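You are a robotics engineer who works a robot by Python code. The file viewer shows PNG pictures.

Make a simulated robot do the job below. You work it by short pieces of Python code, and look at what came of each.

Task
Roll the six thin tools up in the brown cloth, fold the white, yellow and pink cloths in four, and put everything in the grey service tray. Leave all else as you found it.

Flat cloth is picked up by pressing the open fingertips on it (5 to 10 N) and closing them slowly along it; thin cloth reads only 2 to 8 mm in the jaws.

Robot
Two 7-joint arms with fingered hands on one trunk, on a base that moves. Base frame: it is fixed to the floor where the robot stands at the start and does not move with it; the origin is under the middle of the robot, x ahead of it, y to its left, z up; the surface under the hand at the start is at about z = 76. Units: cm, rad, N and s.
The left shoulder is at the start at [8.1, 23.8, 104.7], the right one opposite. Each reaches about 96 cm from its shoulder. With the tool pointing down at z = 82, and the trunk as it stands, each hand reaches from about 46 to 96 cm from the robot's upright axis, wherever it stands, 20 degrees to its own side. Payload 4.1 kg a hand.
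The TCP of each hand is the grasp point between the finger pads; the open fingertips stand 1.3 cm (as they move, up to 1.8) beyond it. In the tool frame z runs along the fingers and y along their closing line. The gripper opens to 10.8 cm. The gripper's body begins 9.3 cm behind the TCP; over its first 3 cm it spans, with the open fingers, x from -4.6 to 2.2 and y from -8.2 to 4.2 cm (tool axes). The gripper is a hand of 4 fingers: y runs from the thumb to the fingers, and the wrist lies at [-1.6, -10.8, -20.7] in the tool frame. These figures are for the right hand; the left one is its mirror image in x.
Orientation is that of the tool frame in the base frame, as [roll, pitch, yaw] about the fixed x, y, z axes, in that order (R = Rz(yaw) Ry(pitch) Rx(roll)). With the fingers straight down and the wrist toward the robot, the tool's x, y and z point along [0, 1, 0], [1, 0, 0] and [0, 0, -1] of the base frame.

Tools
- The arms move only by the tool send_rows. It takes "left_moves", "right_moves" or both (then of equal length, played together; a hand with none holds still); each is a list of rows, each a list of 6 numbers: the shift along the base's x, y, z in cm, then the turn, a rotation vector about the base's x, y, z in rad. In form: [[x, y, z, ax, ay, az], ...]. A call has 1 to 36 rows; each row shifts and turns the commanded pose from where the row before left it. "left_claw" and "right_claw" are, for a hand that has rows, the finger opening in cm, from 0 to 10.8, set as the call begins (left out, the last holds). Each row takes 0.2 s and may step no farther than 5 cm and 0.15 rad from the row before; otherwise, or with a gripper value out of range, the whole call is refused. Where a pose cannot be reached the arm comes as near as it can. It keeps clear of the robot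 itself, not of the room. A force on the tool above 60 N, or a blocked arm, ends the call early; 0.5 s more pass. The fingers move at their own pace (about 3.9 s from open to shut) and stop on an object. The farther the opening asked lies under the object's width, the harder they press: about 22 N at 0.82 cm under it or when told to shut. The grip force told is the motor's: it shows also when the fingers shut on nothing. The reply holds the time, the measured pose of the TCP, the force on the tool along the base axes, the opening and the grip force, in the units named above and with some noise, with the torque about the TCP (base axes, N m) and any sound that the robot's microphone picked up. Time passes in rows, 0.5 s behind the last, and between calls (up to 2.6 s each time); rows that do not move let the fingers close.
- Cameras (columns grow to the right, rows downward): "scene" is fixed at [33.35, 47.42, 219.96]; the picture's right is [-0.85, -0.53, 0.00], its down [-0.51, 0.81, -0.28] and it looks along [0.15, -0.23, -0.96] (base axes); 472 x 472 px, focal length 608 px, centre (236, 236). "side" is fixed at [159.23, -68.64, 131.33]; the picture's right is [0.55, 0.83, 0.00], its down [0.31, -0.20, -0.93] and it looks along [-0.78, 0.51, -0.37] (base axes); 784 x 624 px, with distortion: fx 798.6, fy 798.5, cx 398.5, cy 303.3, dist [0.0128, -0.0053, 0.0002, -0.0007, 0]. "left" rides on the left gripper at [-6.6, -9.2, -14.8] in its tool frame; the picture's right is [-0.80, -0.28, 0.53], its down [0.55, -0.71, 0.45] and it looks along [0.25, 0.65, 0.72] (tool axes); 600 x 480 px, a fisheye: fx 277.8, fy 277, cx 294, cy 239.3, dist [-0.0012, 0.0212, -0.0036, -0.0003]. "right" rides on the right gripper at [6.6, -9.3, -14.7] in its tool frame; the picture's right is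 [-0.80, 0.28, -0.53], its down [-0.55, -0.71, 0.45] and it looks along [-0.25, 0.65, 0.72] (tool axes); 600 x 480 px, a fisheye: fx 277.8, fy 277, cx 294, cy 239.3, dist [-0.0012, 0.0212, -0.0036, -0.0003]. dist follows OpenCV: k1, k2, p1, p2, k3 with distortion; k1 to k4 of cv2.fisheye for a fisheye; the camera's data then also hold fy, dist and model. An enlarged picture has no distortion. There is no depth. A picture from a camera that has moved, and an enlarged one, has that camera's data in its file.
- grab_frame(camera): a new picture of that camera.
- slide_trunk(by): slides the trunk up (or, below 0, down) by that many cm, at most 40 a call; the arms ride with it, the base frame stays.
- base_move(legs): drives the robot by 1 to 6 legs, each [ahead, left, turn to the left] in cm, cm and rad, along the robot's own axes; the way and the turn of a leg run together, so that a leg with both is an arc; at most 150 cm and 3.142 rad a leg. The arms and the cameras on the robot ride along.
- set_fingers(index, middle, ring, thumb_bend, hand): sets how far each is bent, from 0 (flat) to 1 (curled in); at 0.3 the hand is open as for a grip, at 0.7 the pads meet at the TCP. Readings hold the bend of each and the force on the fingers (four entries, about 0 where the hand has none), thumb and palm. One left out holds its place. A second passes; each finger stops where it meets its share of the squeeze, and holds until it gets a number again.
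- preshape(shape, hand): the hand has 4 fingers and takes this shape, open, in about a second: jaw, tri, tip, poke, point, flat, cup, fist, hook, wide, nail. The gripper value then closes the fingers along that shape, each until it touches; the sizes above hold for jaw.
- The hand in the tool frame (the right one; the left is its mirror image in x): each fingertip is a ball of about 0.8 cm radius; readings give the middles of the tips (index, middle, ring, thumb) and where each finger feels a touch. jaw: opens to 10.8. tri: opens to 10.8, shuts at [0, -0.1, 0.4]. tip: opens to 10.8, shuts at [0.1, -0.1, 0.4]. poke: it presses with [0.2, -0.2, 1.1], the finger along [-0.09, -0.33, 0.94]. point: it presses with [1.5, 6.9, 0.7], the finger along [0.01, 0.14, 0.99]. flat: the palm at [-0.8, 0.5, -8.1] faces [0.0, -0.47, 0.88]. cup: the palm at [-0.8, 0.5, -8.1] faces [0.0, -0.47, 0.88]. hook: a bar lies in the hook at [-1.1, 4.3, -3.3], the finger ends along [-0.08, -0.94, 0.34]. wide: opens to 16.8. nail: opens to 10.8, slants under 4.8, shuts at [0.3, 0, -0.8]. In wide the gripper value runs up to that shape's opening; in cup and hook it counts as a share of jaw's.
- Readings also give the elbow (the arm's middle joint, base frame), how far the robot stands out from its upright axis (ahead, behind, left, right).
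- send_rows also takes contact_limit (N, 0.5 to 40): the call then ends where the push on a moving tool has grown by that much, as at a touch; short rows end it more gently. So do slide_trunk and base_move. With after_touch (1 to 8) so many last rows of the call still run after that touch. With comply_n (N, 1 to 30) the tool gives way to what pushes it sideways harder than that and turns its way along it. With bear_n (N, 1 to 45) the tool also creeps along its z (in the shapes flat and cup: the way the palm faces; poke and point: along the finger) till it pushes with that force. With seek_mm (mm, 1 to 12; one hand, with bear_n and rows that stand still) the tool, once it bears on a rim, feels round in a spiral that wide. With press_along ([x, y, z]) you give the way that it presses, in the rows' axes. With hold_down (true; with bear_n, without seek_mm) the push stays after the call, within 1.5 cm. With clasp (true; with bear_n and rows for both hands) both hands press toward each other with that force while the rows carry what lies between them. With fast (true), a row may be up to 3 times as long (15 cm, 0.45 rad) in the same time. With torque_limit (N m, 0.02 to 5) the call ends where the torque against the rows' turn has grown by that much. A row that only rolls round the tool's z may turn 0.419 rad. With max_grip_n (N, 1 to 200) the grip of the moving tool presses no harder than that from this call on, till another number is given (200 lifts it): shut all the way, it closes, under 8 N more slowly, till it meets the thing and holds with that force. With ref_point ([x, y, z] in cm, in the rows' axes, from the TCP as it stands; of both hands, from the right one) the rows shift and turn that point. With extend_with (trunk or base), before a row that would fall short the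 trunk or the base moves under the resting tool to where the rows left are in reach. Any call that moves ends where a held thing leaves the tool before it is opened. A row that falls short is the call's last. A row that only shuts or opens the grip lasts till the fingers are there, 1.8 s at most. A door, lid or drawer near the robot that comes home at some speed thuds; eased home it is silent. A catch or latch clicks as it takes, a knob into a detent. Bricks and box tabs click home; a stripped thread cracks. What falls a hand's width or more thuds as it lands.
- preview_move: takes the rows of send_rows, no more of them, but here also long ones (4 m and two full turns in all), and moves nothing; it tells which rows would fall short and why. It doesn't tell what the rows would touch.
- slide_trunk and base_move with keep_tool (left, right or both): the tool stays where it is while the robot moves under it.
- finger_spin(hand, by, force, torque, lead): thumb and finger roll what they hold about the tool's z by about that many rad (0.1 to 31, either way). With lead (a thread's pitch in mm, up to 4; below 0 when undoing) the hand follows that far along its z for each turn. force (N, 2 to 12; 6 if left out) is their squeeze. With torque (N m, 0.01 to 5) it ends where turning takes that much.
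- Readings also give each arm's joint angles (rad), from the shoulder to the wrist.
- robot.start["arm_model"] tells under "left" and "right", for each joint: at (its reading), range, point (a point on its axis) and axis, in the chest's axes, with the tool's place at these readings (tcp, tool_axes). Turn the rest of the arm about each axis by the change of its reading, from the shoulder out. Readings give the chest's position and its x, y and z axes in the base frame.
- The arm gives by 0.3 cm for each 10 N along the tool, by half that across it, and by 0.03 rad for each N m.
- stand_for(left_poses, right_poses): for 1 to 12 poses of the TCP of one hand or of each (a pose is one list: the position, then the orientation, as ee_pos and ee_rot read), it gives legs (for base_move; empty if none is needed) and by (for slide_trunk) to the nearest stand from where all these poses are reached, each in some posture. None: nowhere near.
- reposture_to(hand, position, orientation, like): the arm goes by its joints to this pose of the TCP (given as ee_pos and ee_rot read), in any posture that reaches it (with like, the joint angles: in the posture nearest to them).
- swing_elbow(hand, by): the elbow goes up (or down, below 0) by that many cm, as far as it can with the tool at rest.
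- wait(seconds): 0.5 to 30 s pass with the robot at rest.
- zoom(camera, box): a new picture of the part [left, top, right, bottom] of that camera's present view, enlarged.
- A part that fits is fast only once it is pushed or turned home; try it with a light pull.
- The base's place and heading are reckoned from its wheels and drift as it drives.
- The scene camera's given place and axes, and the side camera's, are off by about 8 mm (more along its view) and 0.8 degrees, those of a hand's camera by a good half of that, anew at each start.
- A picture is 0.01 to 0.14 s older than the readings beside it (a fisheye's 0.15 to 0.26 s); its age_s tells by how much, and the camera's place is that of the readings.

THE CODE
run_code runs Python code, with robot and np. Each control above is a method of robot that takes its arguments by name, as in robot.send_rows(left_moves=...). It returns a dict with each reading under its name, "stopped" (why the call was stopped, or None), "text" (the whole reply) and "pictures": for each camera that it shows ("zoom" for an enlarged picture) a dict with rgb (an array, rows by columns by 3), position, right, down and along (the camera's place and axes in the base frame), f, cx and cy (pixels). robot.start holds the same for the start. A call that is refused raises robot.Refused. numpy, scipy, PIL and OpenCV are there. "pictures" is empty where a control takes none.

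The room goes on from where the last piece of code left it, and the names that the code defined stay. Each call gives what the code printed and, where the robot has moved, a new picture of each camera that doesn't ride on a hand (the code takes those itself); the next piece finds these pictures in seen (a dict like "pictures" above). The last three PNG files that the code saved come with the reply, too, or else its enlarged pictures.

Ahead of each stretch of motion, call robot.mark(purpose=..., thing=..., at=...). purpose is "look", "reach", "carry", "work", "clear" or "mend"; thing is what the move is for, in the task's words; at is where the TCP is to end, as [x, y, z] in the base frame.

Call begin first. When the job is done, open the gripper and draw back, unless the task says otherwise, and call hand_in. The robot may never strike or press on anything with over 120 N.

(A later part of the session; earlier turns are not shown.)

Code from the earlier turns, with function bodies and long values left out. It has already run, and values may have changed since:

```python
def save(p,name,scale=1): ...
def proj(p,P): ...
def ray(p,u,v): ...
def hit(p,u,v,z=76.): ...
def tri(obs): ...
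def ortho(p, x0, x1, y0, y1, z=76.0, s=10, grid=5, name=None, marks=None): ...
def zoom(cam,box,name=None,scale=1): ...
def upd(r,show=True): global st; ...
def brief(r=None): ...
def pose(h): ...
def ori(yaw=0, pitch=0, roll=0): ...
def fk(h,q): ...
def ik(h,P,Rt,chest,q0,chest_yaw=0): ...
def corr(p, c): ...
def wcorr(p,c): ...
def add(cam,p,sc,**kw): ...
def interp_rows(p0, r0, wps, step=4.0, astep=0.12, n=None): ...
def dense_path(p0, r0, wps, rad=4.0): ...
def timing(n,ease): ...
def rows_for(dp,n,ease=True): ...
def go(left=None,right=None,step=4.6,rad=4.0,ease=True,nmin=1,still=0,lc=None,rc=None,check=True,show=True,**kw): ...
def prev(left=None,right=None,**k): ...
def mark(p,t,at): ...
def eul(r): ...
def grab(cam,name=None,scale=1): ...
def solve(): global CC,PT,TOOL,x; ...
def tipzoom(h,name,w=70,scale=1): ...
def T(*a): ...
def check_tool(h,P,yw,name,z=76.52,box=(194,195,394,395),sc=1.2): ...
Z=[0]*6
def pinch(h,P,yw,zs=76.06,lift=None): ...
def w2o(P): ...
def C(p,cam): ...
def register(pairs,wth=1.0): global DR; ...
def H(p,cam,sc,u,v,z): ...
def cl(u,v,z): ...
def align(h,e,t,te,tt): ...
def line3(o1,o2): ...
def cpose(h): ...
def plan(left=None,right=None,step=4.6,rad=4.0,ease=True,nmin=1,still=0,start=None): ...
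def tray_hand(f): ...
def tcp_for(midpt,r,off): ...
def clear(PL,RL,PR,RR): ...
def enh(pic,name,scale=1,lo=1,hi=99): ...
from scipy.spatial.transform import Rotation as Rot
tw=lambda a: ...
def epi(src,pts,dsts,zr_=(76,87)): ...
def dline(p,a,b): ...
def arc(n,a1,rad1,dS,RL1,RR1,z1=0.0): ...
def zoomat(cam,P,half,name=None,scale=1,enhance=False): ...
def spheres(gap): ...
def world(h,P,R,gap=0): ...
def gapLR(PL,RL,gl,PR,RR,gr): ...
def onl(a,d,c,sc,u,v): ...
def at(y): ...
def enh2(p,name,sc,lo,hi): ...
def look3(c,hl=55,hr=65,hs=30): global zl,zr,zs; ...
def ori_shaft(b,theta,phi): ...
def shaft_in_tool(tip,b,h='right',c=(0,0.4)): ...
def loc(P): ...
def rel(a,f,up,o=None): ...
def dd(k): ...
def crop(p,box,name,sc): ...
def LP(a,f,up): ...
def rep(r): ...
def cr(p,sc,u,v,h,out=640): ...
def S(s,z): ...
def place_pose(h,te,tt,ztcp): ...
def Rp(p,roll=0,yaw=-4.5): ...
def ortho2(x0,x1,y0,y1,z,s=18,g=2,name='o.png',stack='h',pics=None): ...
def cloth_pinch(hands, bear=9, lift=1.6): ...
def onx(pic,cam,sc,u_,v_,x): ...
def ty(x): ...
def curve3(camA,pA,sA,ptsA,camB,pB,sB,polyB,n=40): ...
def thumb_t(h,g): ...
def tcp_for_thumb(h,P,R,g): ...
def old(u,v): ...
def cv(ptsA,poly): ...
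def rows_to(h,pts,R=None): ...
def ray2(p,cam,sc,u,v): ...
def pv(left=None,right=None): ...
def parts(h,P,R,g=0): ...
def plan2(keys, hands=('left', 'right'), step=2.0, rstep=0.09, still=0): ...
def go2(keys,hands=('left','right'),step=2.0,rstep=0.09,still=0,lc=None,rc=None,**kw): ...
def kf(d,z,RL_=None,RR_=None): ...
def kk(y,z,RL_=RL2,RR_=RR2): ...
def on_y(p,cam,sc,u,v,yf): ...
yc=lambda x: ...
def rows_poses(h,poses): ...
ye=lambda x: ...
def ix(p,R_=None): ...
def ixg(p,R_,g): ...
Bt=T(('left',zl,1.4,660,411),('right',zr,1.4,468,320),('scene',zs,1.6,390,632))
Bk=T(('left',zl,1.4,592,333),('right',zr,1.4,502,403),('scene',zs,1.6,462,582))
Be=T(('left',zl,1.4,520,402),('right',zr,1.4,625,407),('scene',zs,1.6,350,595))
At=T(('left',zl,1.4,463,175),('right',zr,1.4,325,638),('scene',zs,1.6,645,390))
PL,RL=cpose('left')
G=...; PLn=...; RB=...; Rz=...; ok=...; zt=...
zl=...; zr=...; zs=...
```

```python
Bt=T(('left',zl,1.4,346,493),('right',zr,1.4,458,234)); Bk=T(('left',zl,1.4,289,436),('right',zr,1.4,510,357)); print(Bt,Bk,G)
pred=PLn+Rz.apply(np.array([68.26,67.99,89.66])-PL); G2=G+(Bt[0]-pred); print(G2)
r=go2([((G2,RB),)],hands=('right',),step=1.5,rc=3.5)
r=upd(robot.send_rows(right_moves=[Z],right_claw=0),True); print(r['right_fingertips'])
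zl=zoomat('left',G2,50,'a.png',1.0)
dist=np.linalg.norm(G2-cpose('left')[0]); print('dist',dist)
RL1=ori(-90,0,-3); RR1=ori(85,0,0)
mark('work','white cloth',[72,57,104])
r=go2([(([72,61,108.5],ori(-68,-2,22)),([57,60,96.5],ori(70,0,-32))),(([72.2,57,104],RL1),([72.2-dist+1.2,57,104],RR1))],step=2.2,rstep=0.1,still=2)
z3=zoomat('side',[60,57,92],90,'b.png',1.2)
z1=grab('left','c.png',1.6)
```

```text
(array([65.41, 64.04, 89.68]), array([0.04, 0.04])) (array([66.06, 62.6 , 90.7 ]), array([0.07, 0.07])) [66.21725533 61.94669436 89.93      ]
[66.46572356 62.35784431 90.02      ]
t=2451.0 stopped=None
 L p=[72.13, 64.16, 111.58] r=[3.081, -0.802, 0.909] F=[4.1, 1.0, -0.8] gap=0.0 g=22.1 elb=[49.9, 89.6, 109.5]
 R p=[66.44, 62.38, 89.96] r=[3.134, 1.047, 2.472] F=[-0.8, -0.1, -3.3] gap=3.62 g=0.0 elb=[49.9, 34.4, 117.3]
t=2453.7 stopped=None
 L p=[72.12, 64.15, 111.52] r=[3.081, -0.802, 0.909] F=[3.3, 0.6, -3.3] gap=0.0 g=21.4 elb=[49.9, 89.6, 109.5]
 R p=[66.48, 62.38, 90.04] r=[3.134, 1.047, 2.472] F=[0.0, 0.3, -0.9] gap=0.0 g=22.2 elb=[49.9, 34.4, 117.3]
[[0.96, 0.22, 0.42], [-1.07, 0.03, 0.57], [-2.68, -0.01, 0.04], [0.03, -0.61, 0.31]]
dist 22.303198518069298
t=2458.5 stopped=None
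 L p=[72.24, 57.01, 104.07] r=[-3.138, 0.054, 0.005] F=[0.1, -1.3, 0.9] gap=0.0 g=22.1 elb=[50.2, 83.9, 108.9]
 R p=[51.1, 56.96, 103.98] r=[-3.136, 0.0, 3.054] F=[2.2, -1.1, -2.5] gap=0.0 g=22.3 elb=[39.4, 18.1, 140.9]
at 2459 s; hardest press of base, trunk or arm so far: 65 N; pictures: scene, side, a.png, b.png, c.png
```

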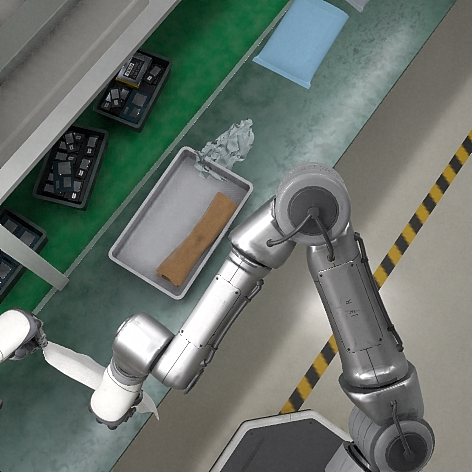

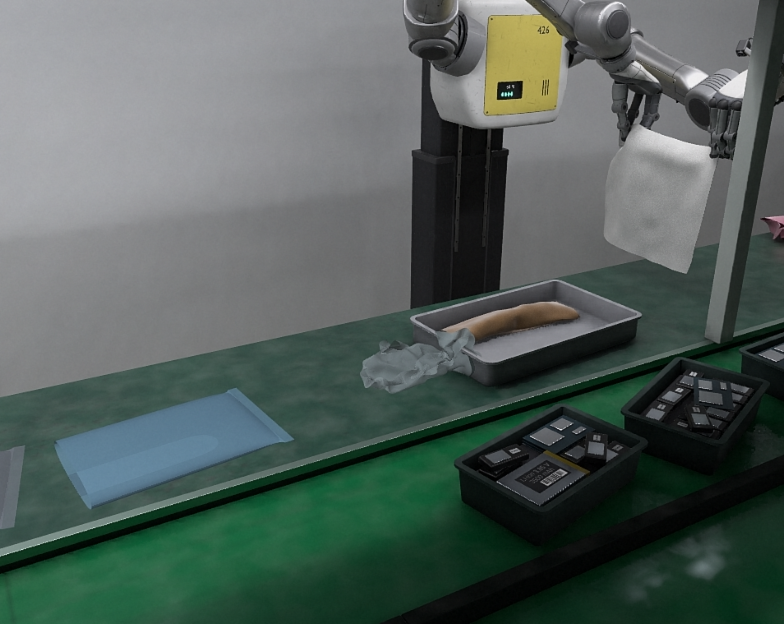

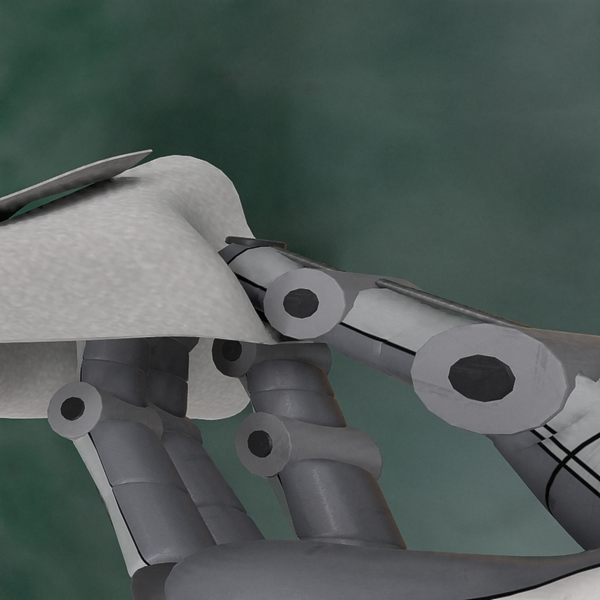

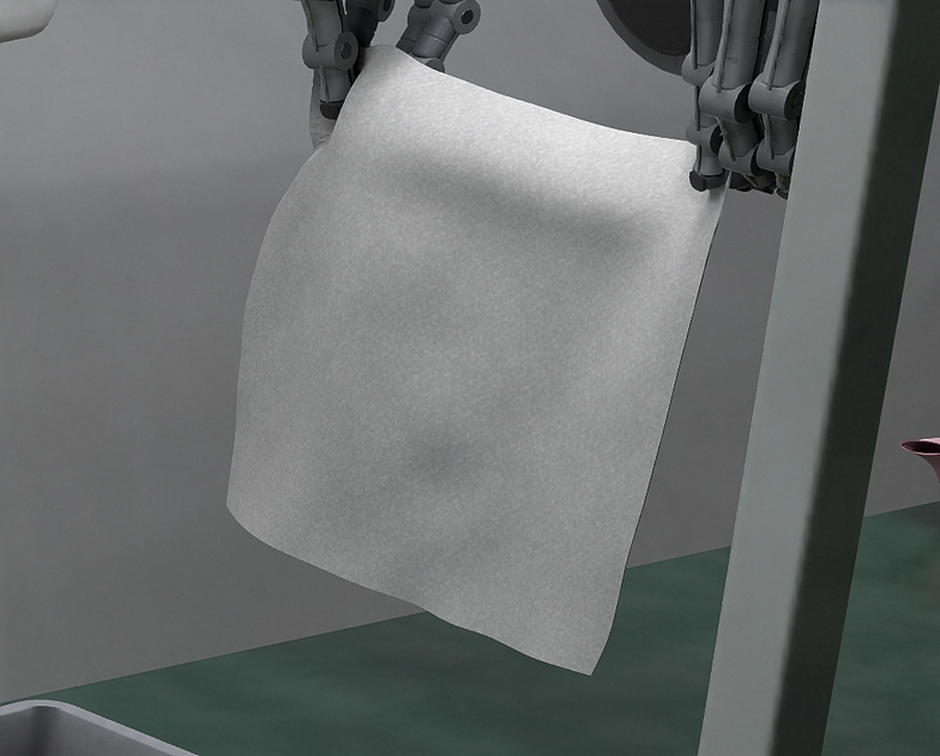

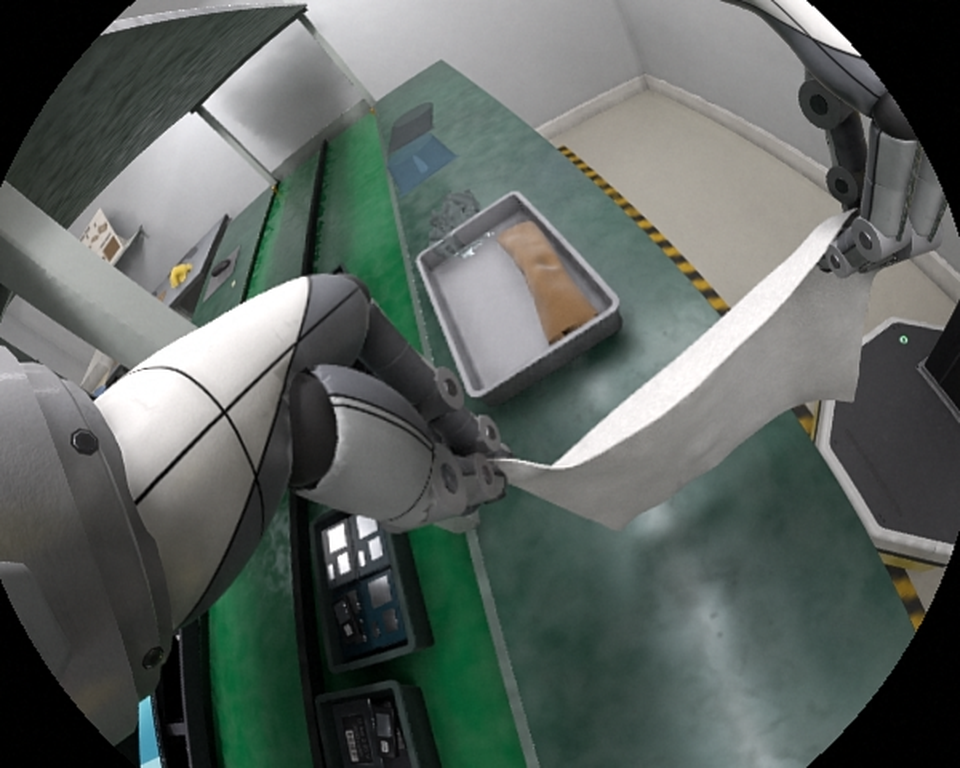

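```python
print('D',T(('left',z1,1.6,855,400),('side',z3,1.2,227,503)),'A',T(('left',z1,1.6,622,528),('side',z3,1.2,591,674)))
xl,xr=71.0,49.6
def kk(y,z,pl_,pr_,dz=0): return (([xl+0.05*(y-60),y,z],ori(-92,pl_,-3)),([xr+0.05*(y-60),y+1.0,z+dz],ori(85,pr_,0)))
lay=[kk(64,99.3,5,-5,-0.4),kk(59.5,96,12,-12,-0.4),kk(52.5,90,20,-20),kk(46,85,25,-25),kk(43.8,82.3,25,-25)]
back=[kk(48,83.5,0,0),kk(54,83,-25,28),kk(61,78.4,-40,45)]
for k in lay+back: print(gapLR(np.array(k[0][0]),k[0][1],0,np.array(k[1][0]),k[1][1],0),end=' ')
print(); print(pv([k[0] for k in lay+back],[k[1] for k in lay+back]))
a=plan2(lay,step=2.4); print(len(a['left_moves']),robot.preview_move(**a)['text'][:300])
```

```text
D (array([45.74, 57.63, 82.12]), array([0.39, 0.39])) A (array([69.67, 55.68, 80.82]), array([0.1, 0.1]))
(12.1, 15, 11) (12.2, 15, 11) (12.0, 15, 11) (12.1, 15, 11) (12.1, 15, 11) (11.9, 15, 11) (11.6, 15, 11) (11.3, 15, 12) 
left hand would fall short: row 5 (row 5: joint 4 at its end (1 is at the shoulder); short by 1.2 cm and 0.0 rad; another posture of the arm reaches the last pose; with extend_with the robot looks for a place from which the rows are in reach)
left fingertips at the last pose, as now bent (base frame): [[70.1, 60.4, 78.3], [72.1, 61.1, 77.9], [73.7, 60.7, 78.2], [70.8, 61.0, 78.0]]
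right fingertips at the last pose, as now bent (base frame): [[48.6, 61.9, 78.0], [50.9, 61.5, 78.2], [52.3, 61.7, 78.4], [49.4, 61.3, 78.7]]
18 left hand would fall short: row 18 (row 18: joint 4, 5 at its end (1 is at the shoulder); short by 0.8 cm and 0.0 rad; the last pose is in reach with the trunk moved by -10.0 cm; with extend_with the robot looks for a place from which the rows are in reach)
left fingertips at the last pose, as now b
at 2460 s; hardest press of base, trunk or arm so far: 65 N; pictures: scene, side
```

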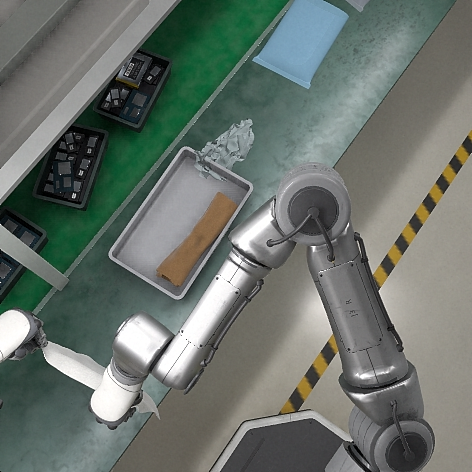

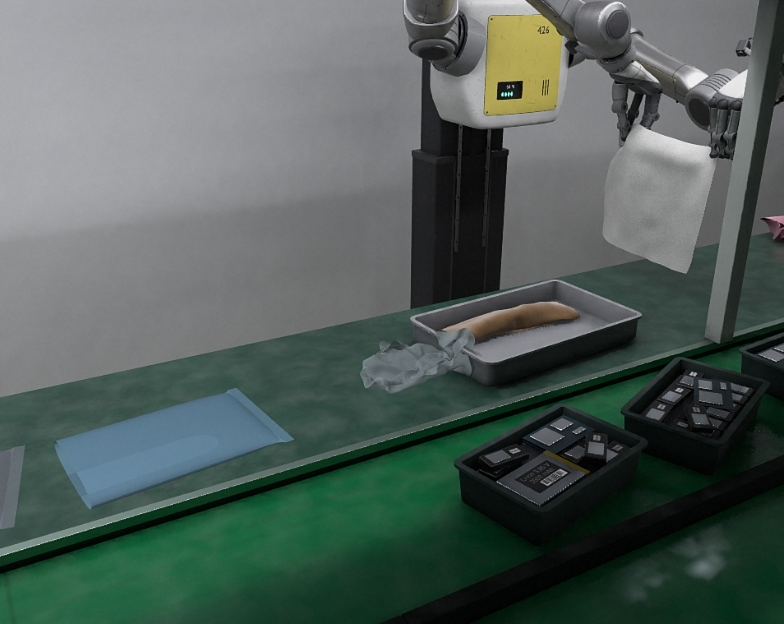

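```python
def kk(y,z,xr,pl_,pr_,dy,dz): return (([xr+21.15,y,z],ori(-92,pl_,-3)),([xr,y+dy,z+dz],ori(85,pr_,0)))
lay=[kk(67,99.8,50.0,3,-5,1.4,-2.0),kk(62.5,96.3,49.6,8,-12,1.8,-1.6),kk(55.5,90.2,49.0,12,-20,2.4,-1.0),kk(49,85,48.4,15,-25,2.8,-0.5),kk(46.6,82.3,48.2,15,-25,3.0,-0.2)]
mark('work','white cloth',[69.3,46.6,82.3])
r=go2(lay,step=2.3,still=1)
z3=zoomat('side',[58,56,80],80,'b.png',1.2)
z1=grab('left','c.png',1.6)
ps=grab('scene')
ortho(C(ps,'scene'),42,78,42,74,76.2,24,2,'a.png')
```

```text
t=2465.5 stopped=None
 L p=[69.38, 46.5, 82.24] r=[-2.885, 0.054, -0.024] F=[1.4, -0.5, 1.2] gap=0.0 g=22.5 elb=[47.4, 74.4, 104.9]
 R p=[48.14, 49.55, 82.11] r=[2.705, -0.005, 3.051] F=[1.4, -2.3, -1.6] gap=0.0 g=21.9 elb=[34.9, 6.3, 116.2]
at 2466 s; hardest press of base, trunk or arm so far: 65 N; pictures: scene, side, b.png, c.png, a.png
```

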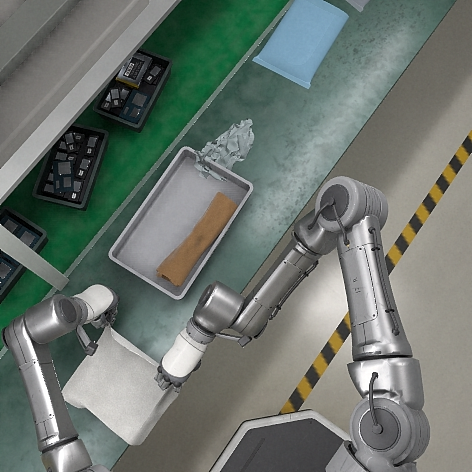

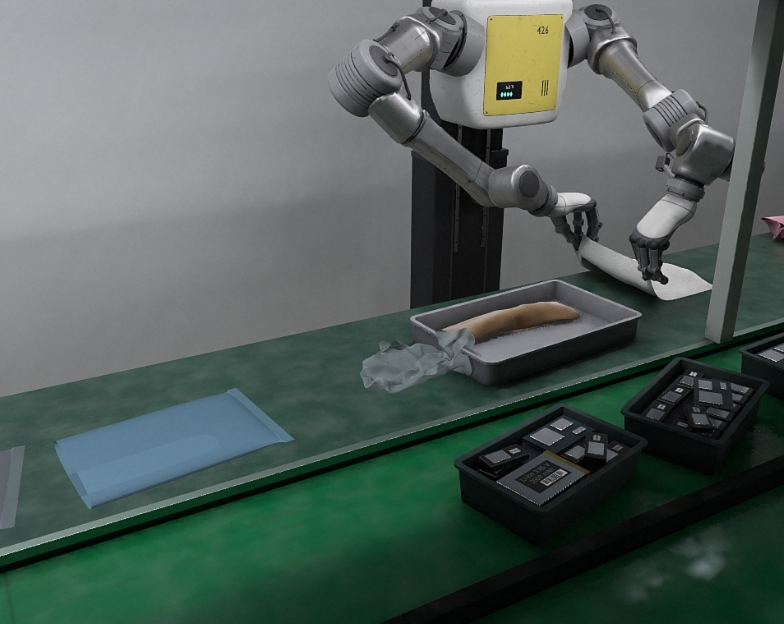

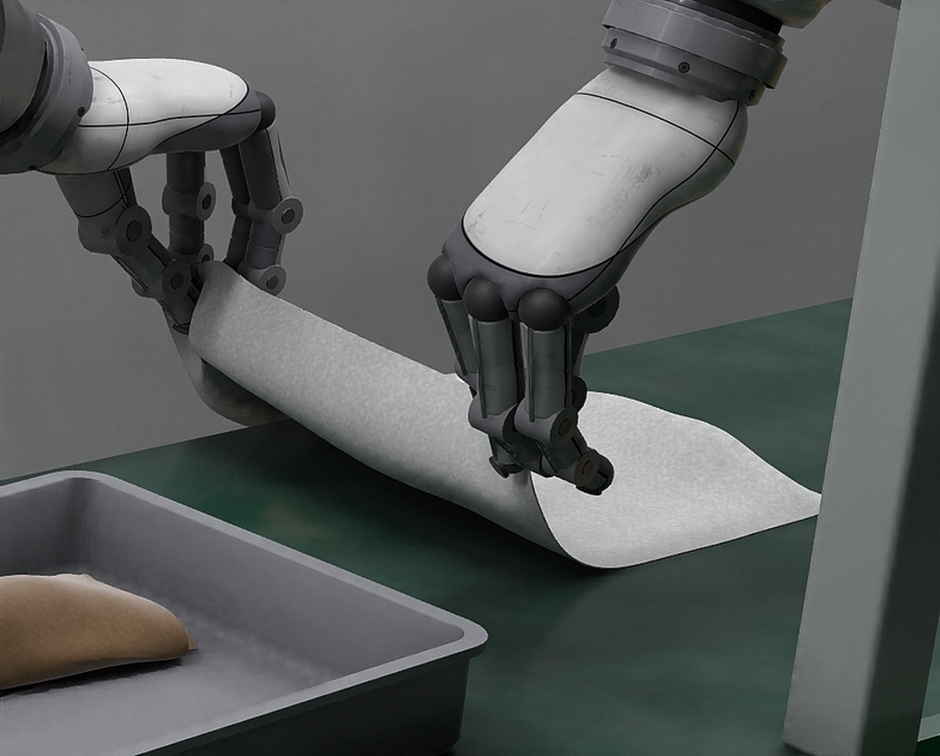

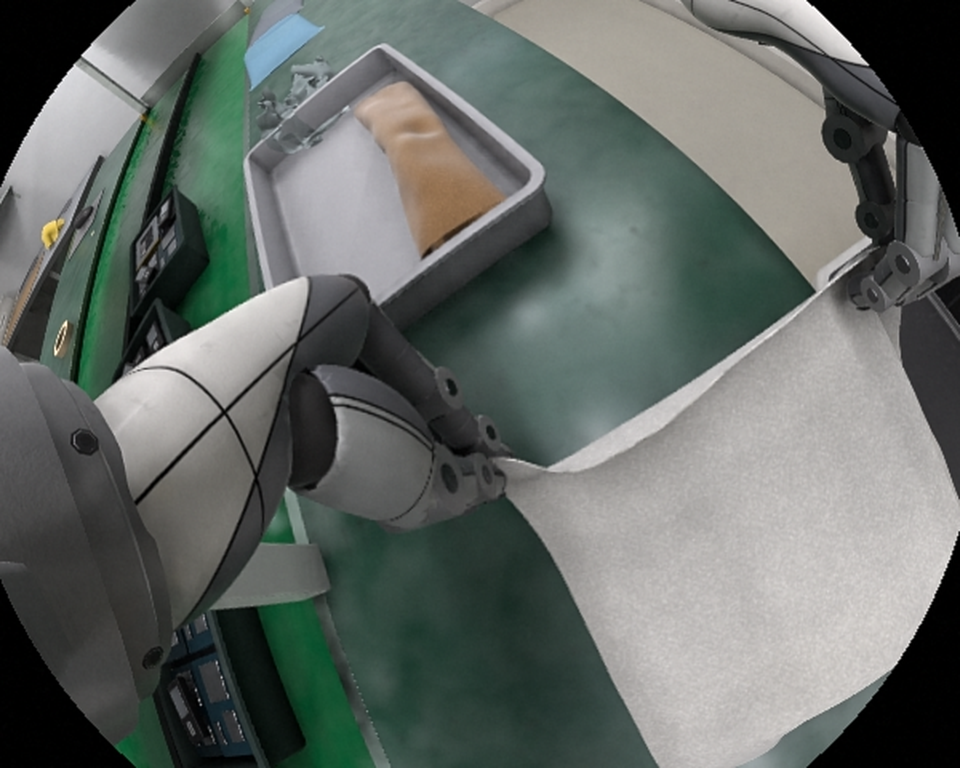

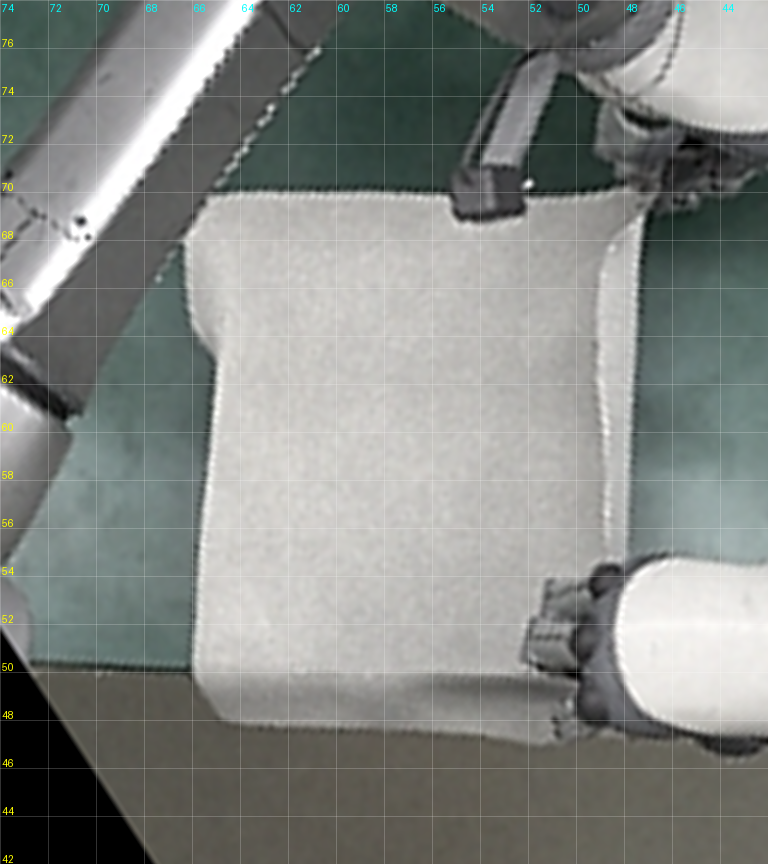

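```python
lay=[kk(56,91.5,49.6,10,-15,2.2,-0.8),kk(66,99.5,50.8,3,-5,1.6,-1.4),kk(74,101.2,51.4,0,0,1.4,-1.6)]
mark('mend','white cloth',[70.3,47,82.3])
r=go2(lay,step=3.2,still=2)
z3=zoomat('side',[60,72,88],90,'c.png',1.0)
lay=[kk(69,99.6,51.1,3,-4,1.4,-1.5),kk(63,97.3,50.7,6,-10,1.6,-1.3),kk(58.5,94,50.3,9,-15,2.0,-1.1),kk(53.5,89,49.9,12,-20,2.4,-0.8),kk(49.3,84.7,49.5,15,-25,2.8,-0.4),kk(47,82.3,49.3,15,-25,3.0,-0.2)]
r=go2(lay,step=2.2,still=1)
z3=zoomat('side',[58,56,80],80,'b.png',1.2)
ps=grab('scene')
ortho(C(ps,'scene'),42,78,42,74,76.2,24,2,'a.png')
```

```text
t=2469.8 stopped=None
 L p=[72.59, 74.04, 101.23] r=[-3.135, 0.051, -0.035] F=[-0.1, 0.1, 0.9] gap=0.0 g=22.0 elb=[47.5, 95.9, 107.5]
 R p=[51.49, 75.38, 99.64] r=[3.138, 0.0, 3.059] F=[1.9, -0.4, -1.9] gap=0.0 g=22.2 elb=[45.8, 36.3, 139.7]
t=2475.5 stopped=None
 L p=[70.4, 47.1, 82.39] r=[-2.885, 0.051, -0.023] F=[1.3, -1.2, 0.9] gap=0.0 g=22.2 elb=[47.9, 74.4, 106.0]
 R p=[49.24, 50.07, 82.06] r=[2.711, 0.002, 3.052] F=[2.0, -3.0, -1.2] gap=0.0 g=21.7 elb=[35.6, 6.9, 116.0]
at 2476 s; hardest press of base, trunk or arm so far: 65 N; pictures: scene, side, c.png, b.png, a.png
```

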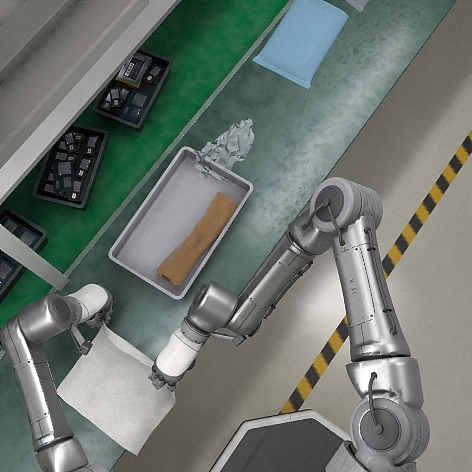

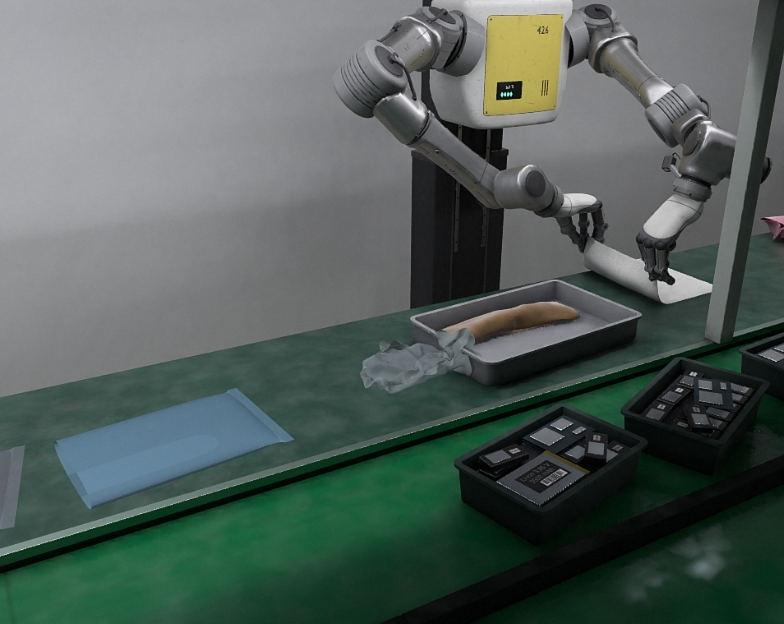

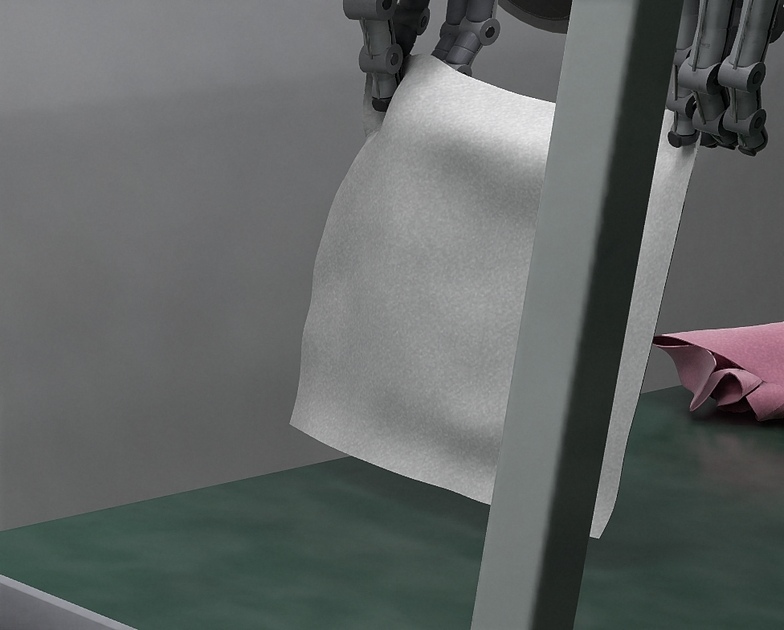

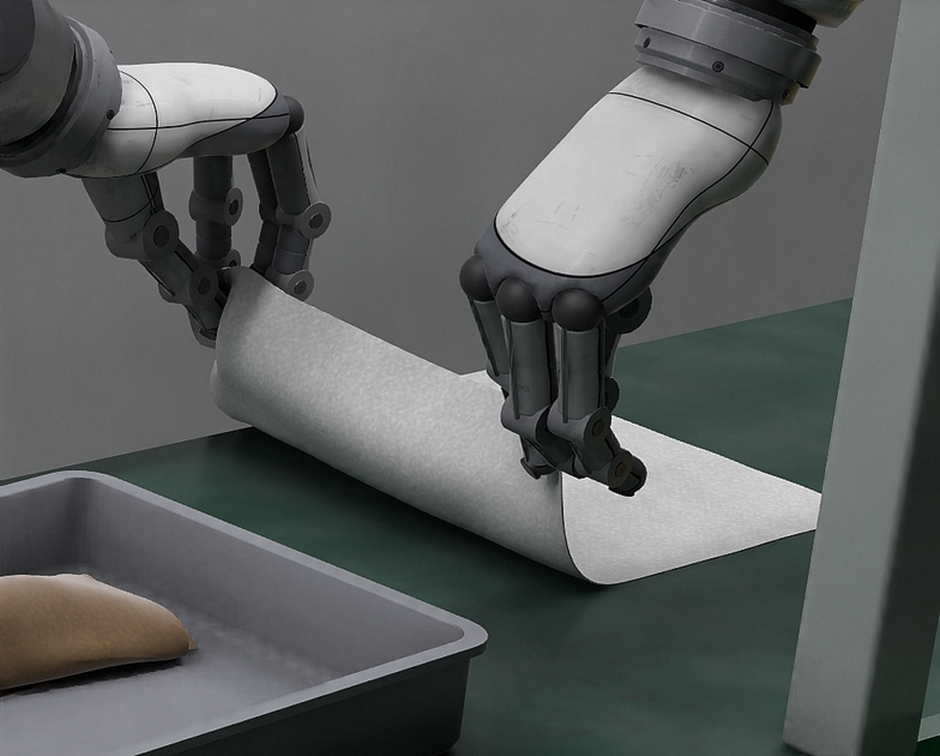

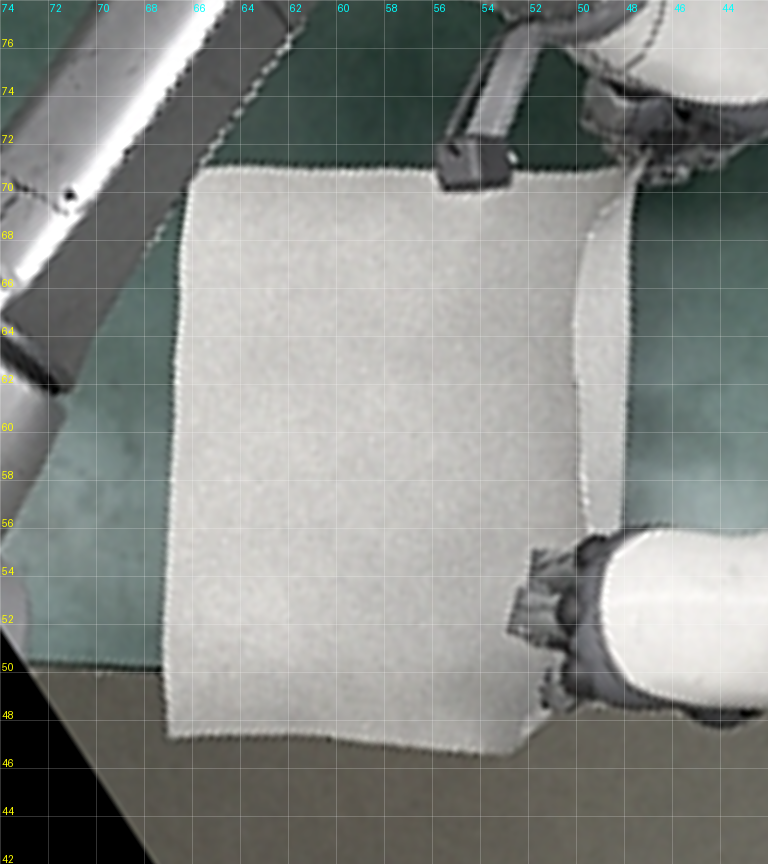

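```python
def kb(yl,yr,z,pl_,pr_): return (([69.95+0.02*(yl-63),yl,z],ori(-91,pl_,-3)),([48.85+0.02*(yr-63),yr,z],ori(87,pr_,0)))
mark('work','white cloth',[70,63.6,78.3])
r=go2([kb(50.5,52.3,83.3,-5,3),kb(56,56.6,82.6,-26,30),kb(60,59.9,80.5,-37,42),kb(62.6,62.2,78.6,-40,45)],step=1.7,rstep=0.085,still=1)
z3=zoomat('side',[58,59,79],70,'b.png',1.3)
z1=grab('left','c.png',1.6)
zs=zoom('scene',[30,330,172,472],None,2)
ortho(C(zs,'scene'),42,78,42,74,76.6,24,2,'a.png')
```

```text
t=2481.0 stopped=None
 L p=[69.92, 62.44, 78.52] r=[2.448, 0.044, -0.047] F=[0.8, 1.7, 1.1] gap=0.0 g=22.3 elb=[39.9, 87.5, 92.6]
 R p=[48.85, 62.14, 78.6] r=[-2.361, -0.002, 3.089] F=[0.5, -2.4, 0.0] gap=0.0 g=22.5 elb=[49.1, 44.8, 125.7]
at 2481 s; hardest press of base, trunk or arm so far: 65 N; pictures: scene, side, b.png, c.png, a.png
```

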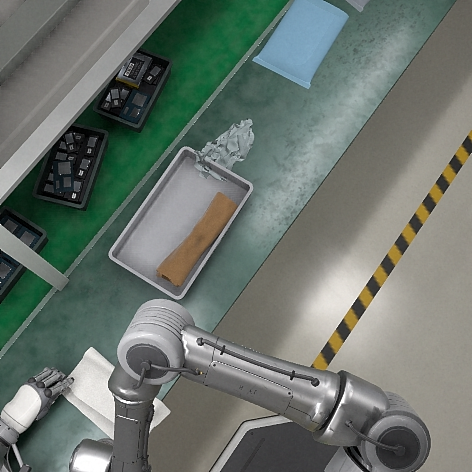

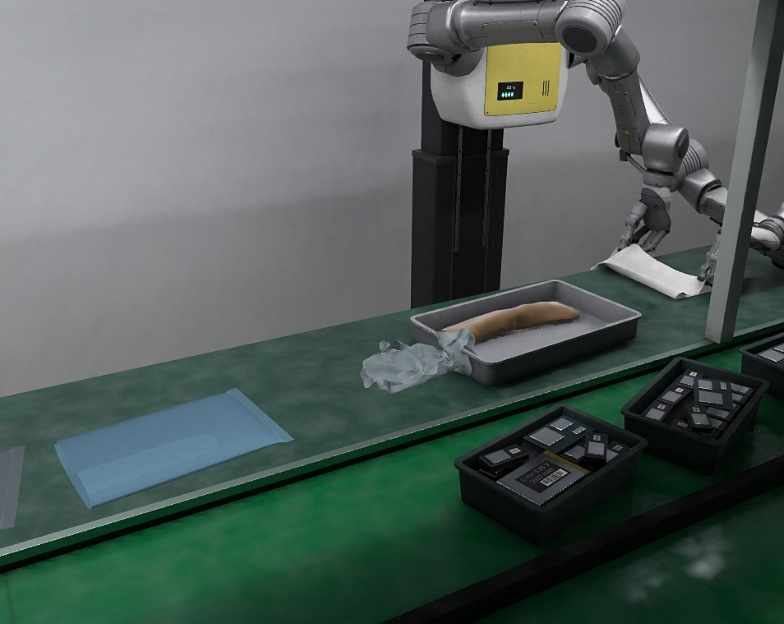

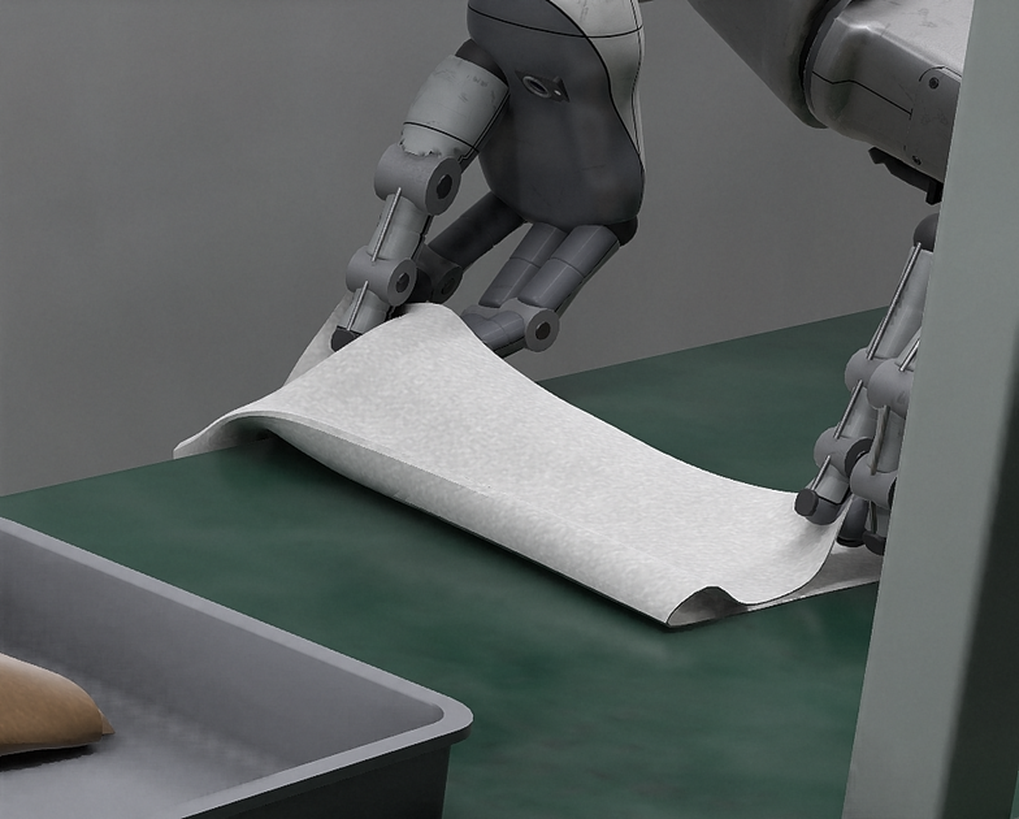

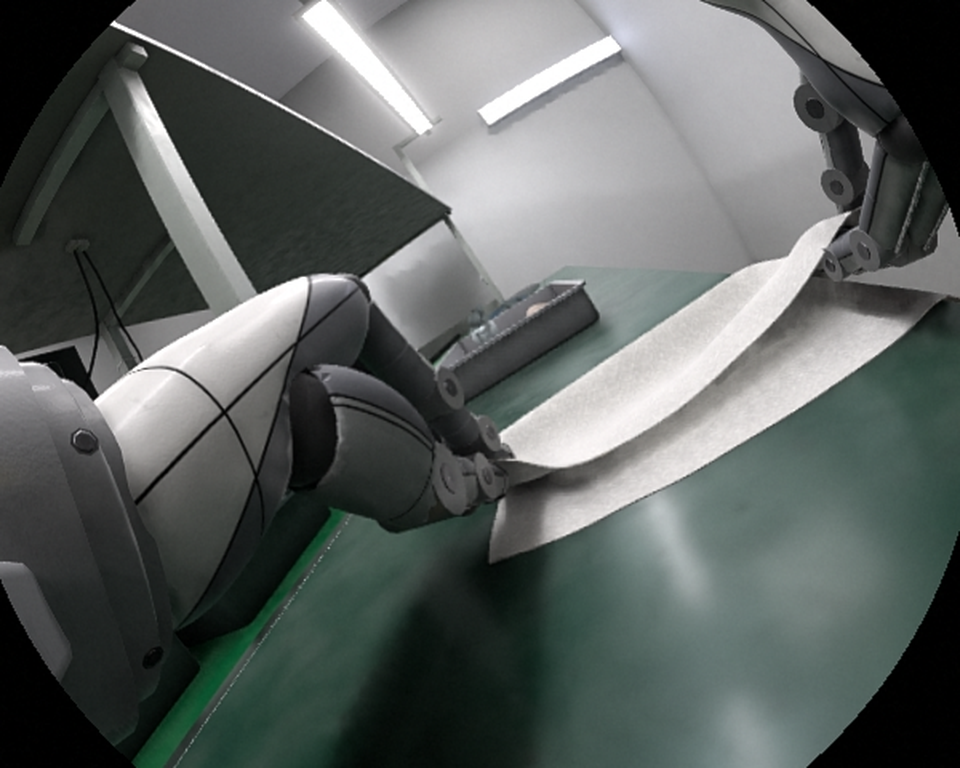

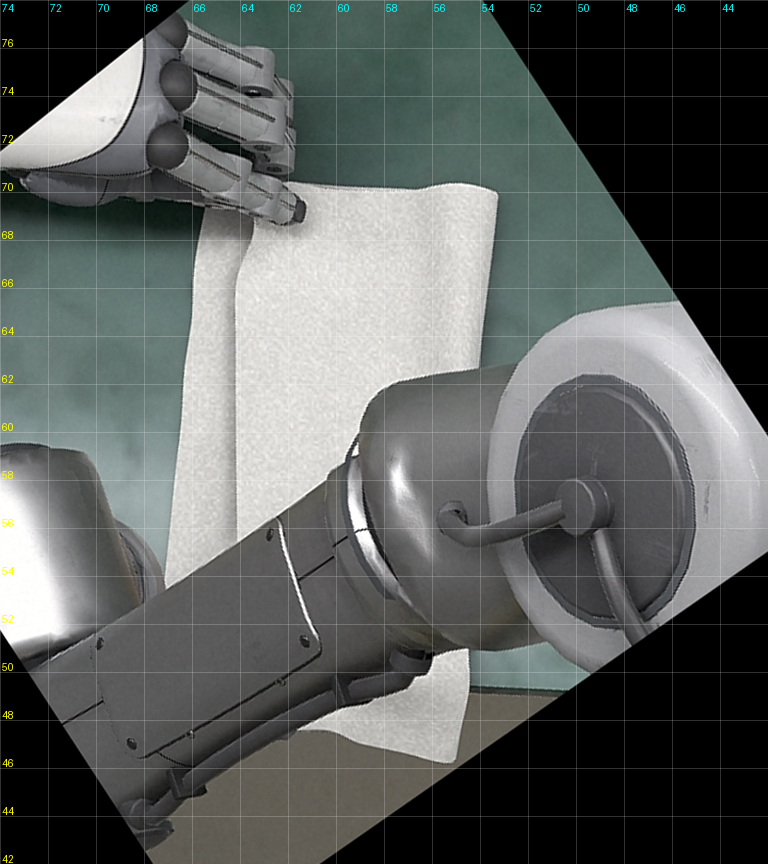

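```python
r=go2([kb(63.8,64.1,78.4,-40,45)],step=0.9)
mark('clear','white cloth',[70,70,82])
r=upd(robot.send_rows(left_moves=[Z,[0,0,0.1,0,0,0],[0,0.2,0.1,0,0,0],[0,0.5,0.1,0,0,0]],right_moves=[Z,[0,0,0.1,0,0,0],[0,0.2,0.1,0,0,0],[0,0.5,0.1,0,0,0]],left_claw=2.0,right_claw=2.0),True)
r=go2([kb(68,68.5,79.2,-40,45),kb(71,71,83,-35,38)],step=1.8,still=1)
z3=zoomat('side',[58,59,79],70,'b.png',1.3)
z1=grab('left','c.png',1.6)
zs=zoom('scene',[30,330,172,472],None,2)
ortho(C(zs,'scene'),42,78,42,74,76.6,24,2,'a.png')
```

```text
t=2482.2 stopped=None
 L p=[70.03, 63.8, 78.41] r=[2.438, 0.04, -0.048] F=[-0.9, 0.1, 0.4] gap=0.0 g=22.2 elb=[40.0, 88.2, 92.8]
 R p=[48.91, 64.09, 78.38] r=[-2.36, -0.002, 3.087] F=[1.2, -2.5, -0.2] gap=0.0 g=22.8 elb=[48.9, 46.2, 124.9]
t=2484.1 stopped=None
 L p=[69.98, 64.58, 78.73] r=[2.439, 0.04, -0.048] F=[-1.0, 1.2, 0.7] gap=1.98 g=0.0 elb=[39.9, 88.7, 92.8]
 R p=[48.92, 64.77, 78.77] r=[-2.356, 0.0, 3.087] F=[0.2, -3.8, 3.7] gap=2.07 g=0.1 elb=[48.8, 46.7, 125.0]
t=2486.0 stopped=None
 L p=[70.09, 70.97, 82.94] r=[2.525, 0.04, -0.049] F=[0.0, 0.9, -0.3] gap=1.98 g=0.0 elb=[39.6, 93.1, 93.7]
 R p=[48.97, 71.07, 83.15] r=[-2.478, -0.003, 3.091] F=[0.5, -2.9, -2.0] gap=2.09 g=0.1 elb=[48.3, 47.6, 127.0]
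at 2486 s; hardest press of base, trunk or arm so far: 65 N; pictures: scene, side, b.png, c.png, a.png
```

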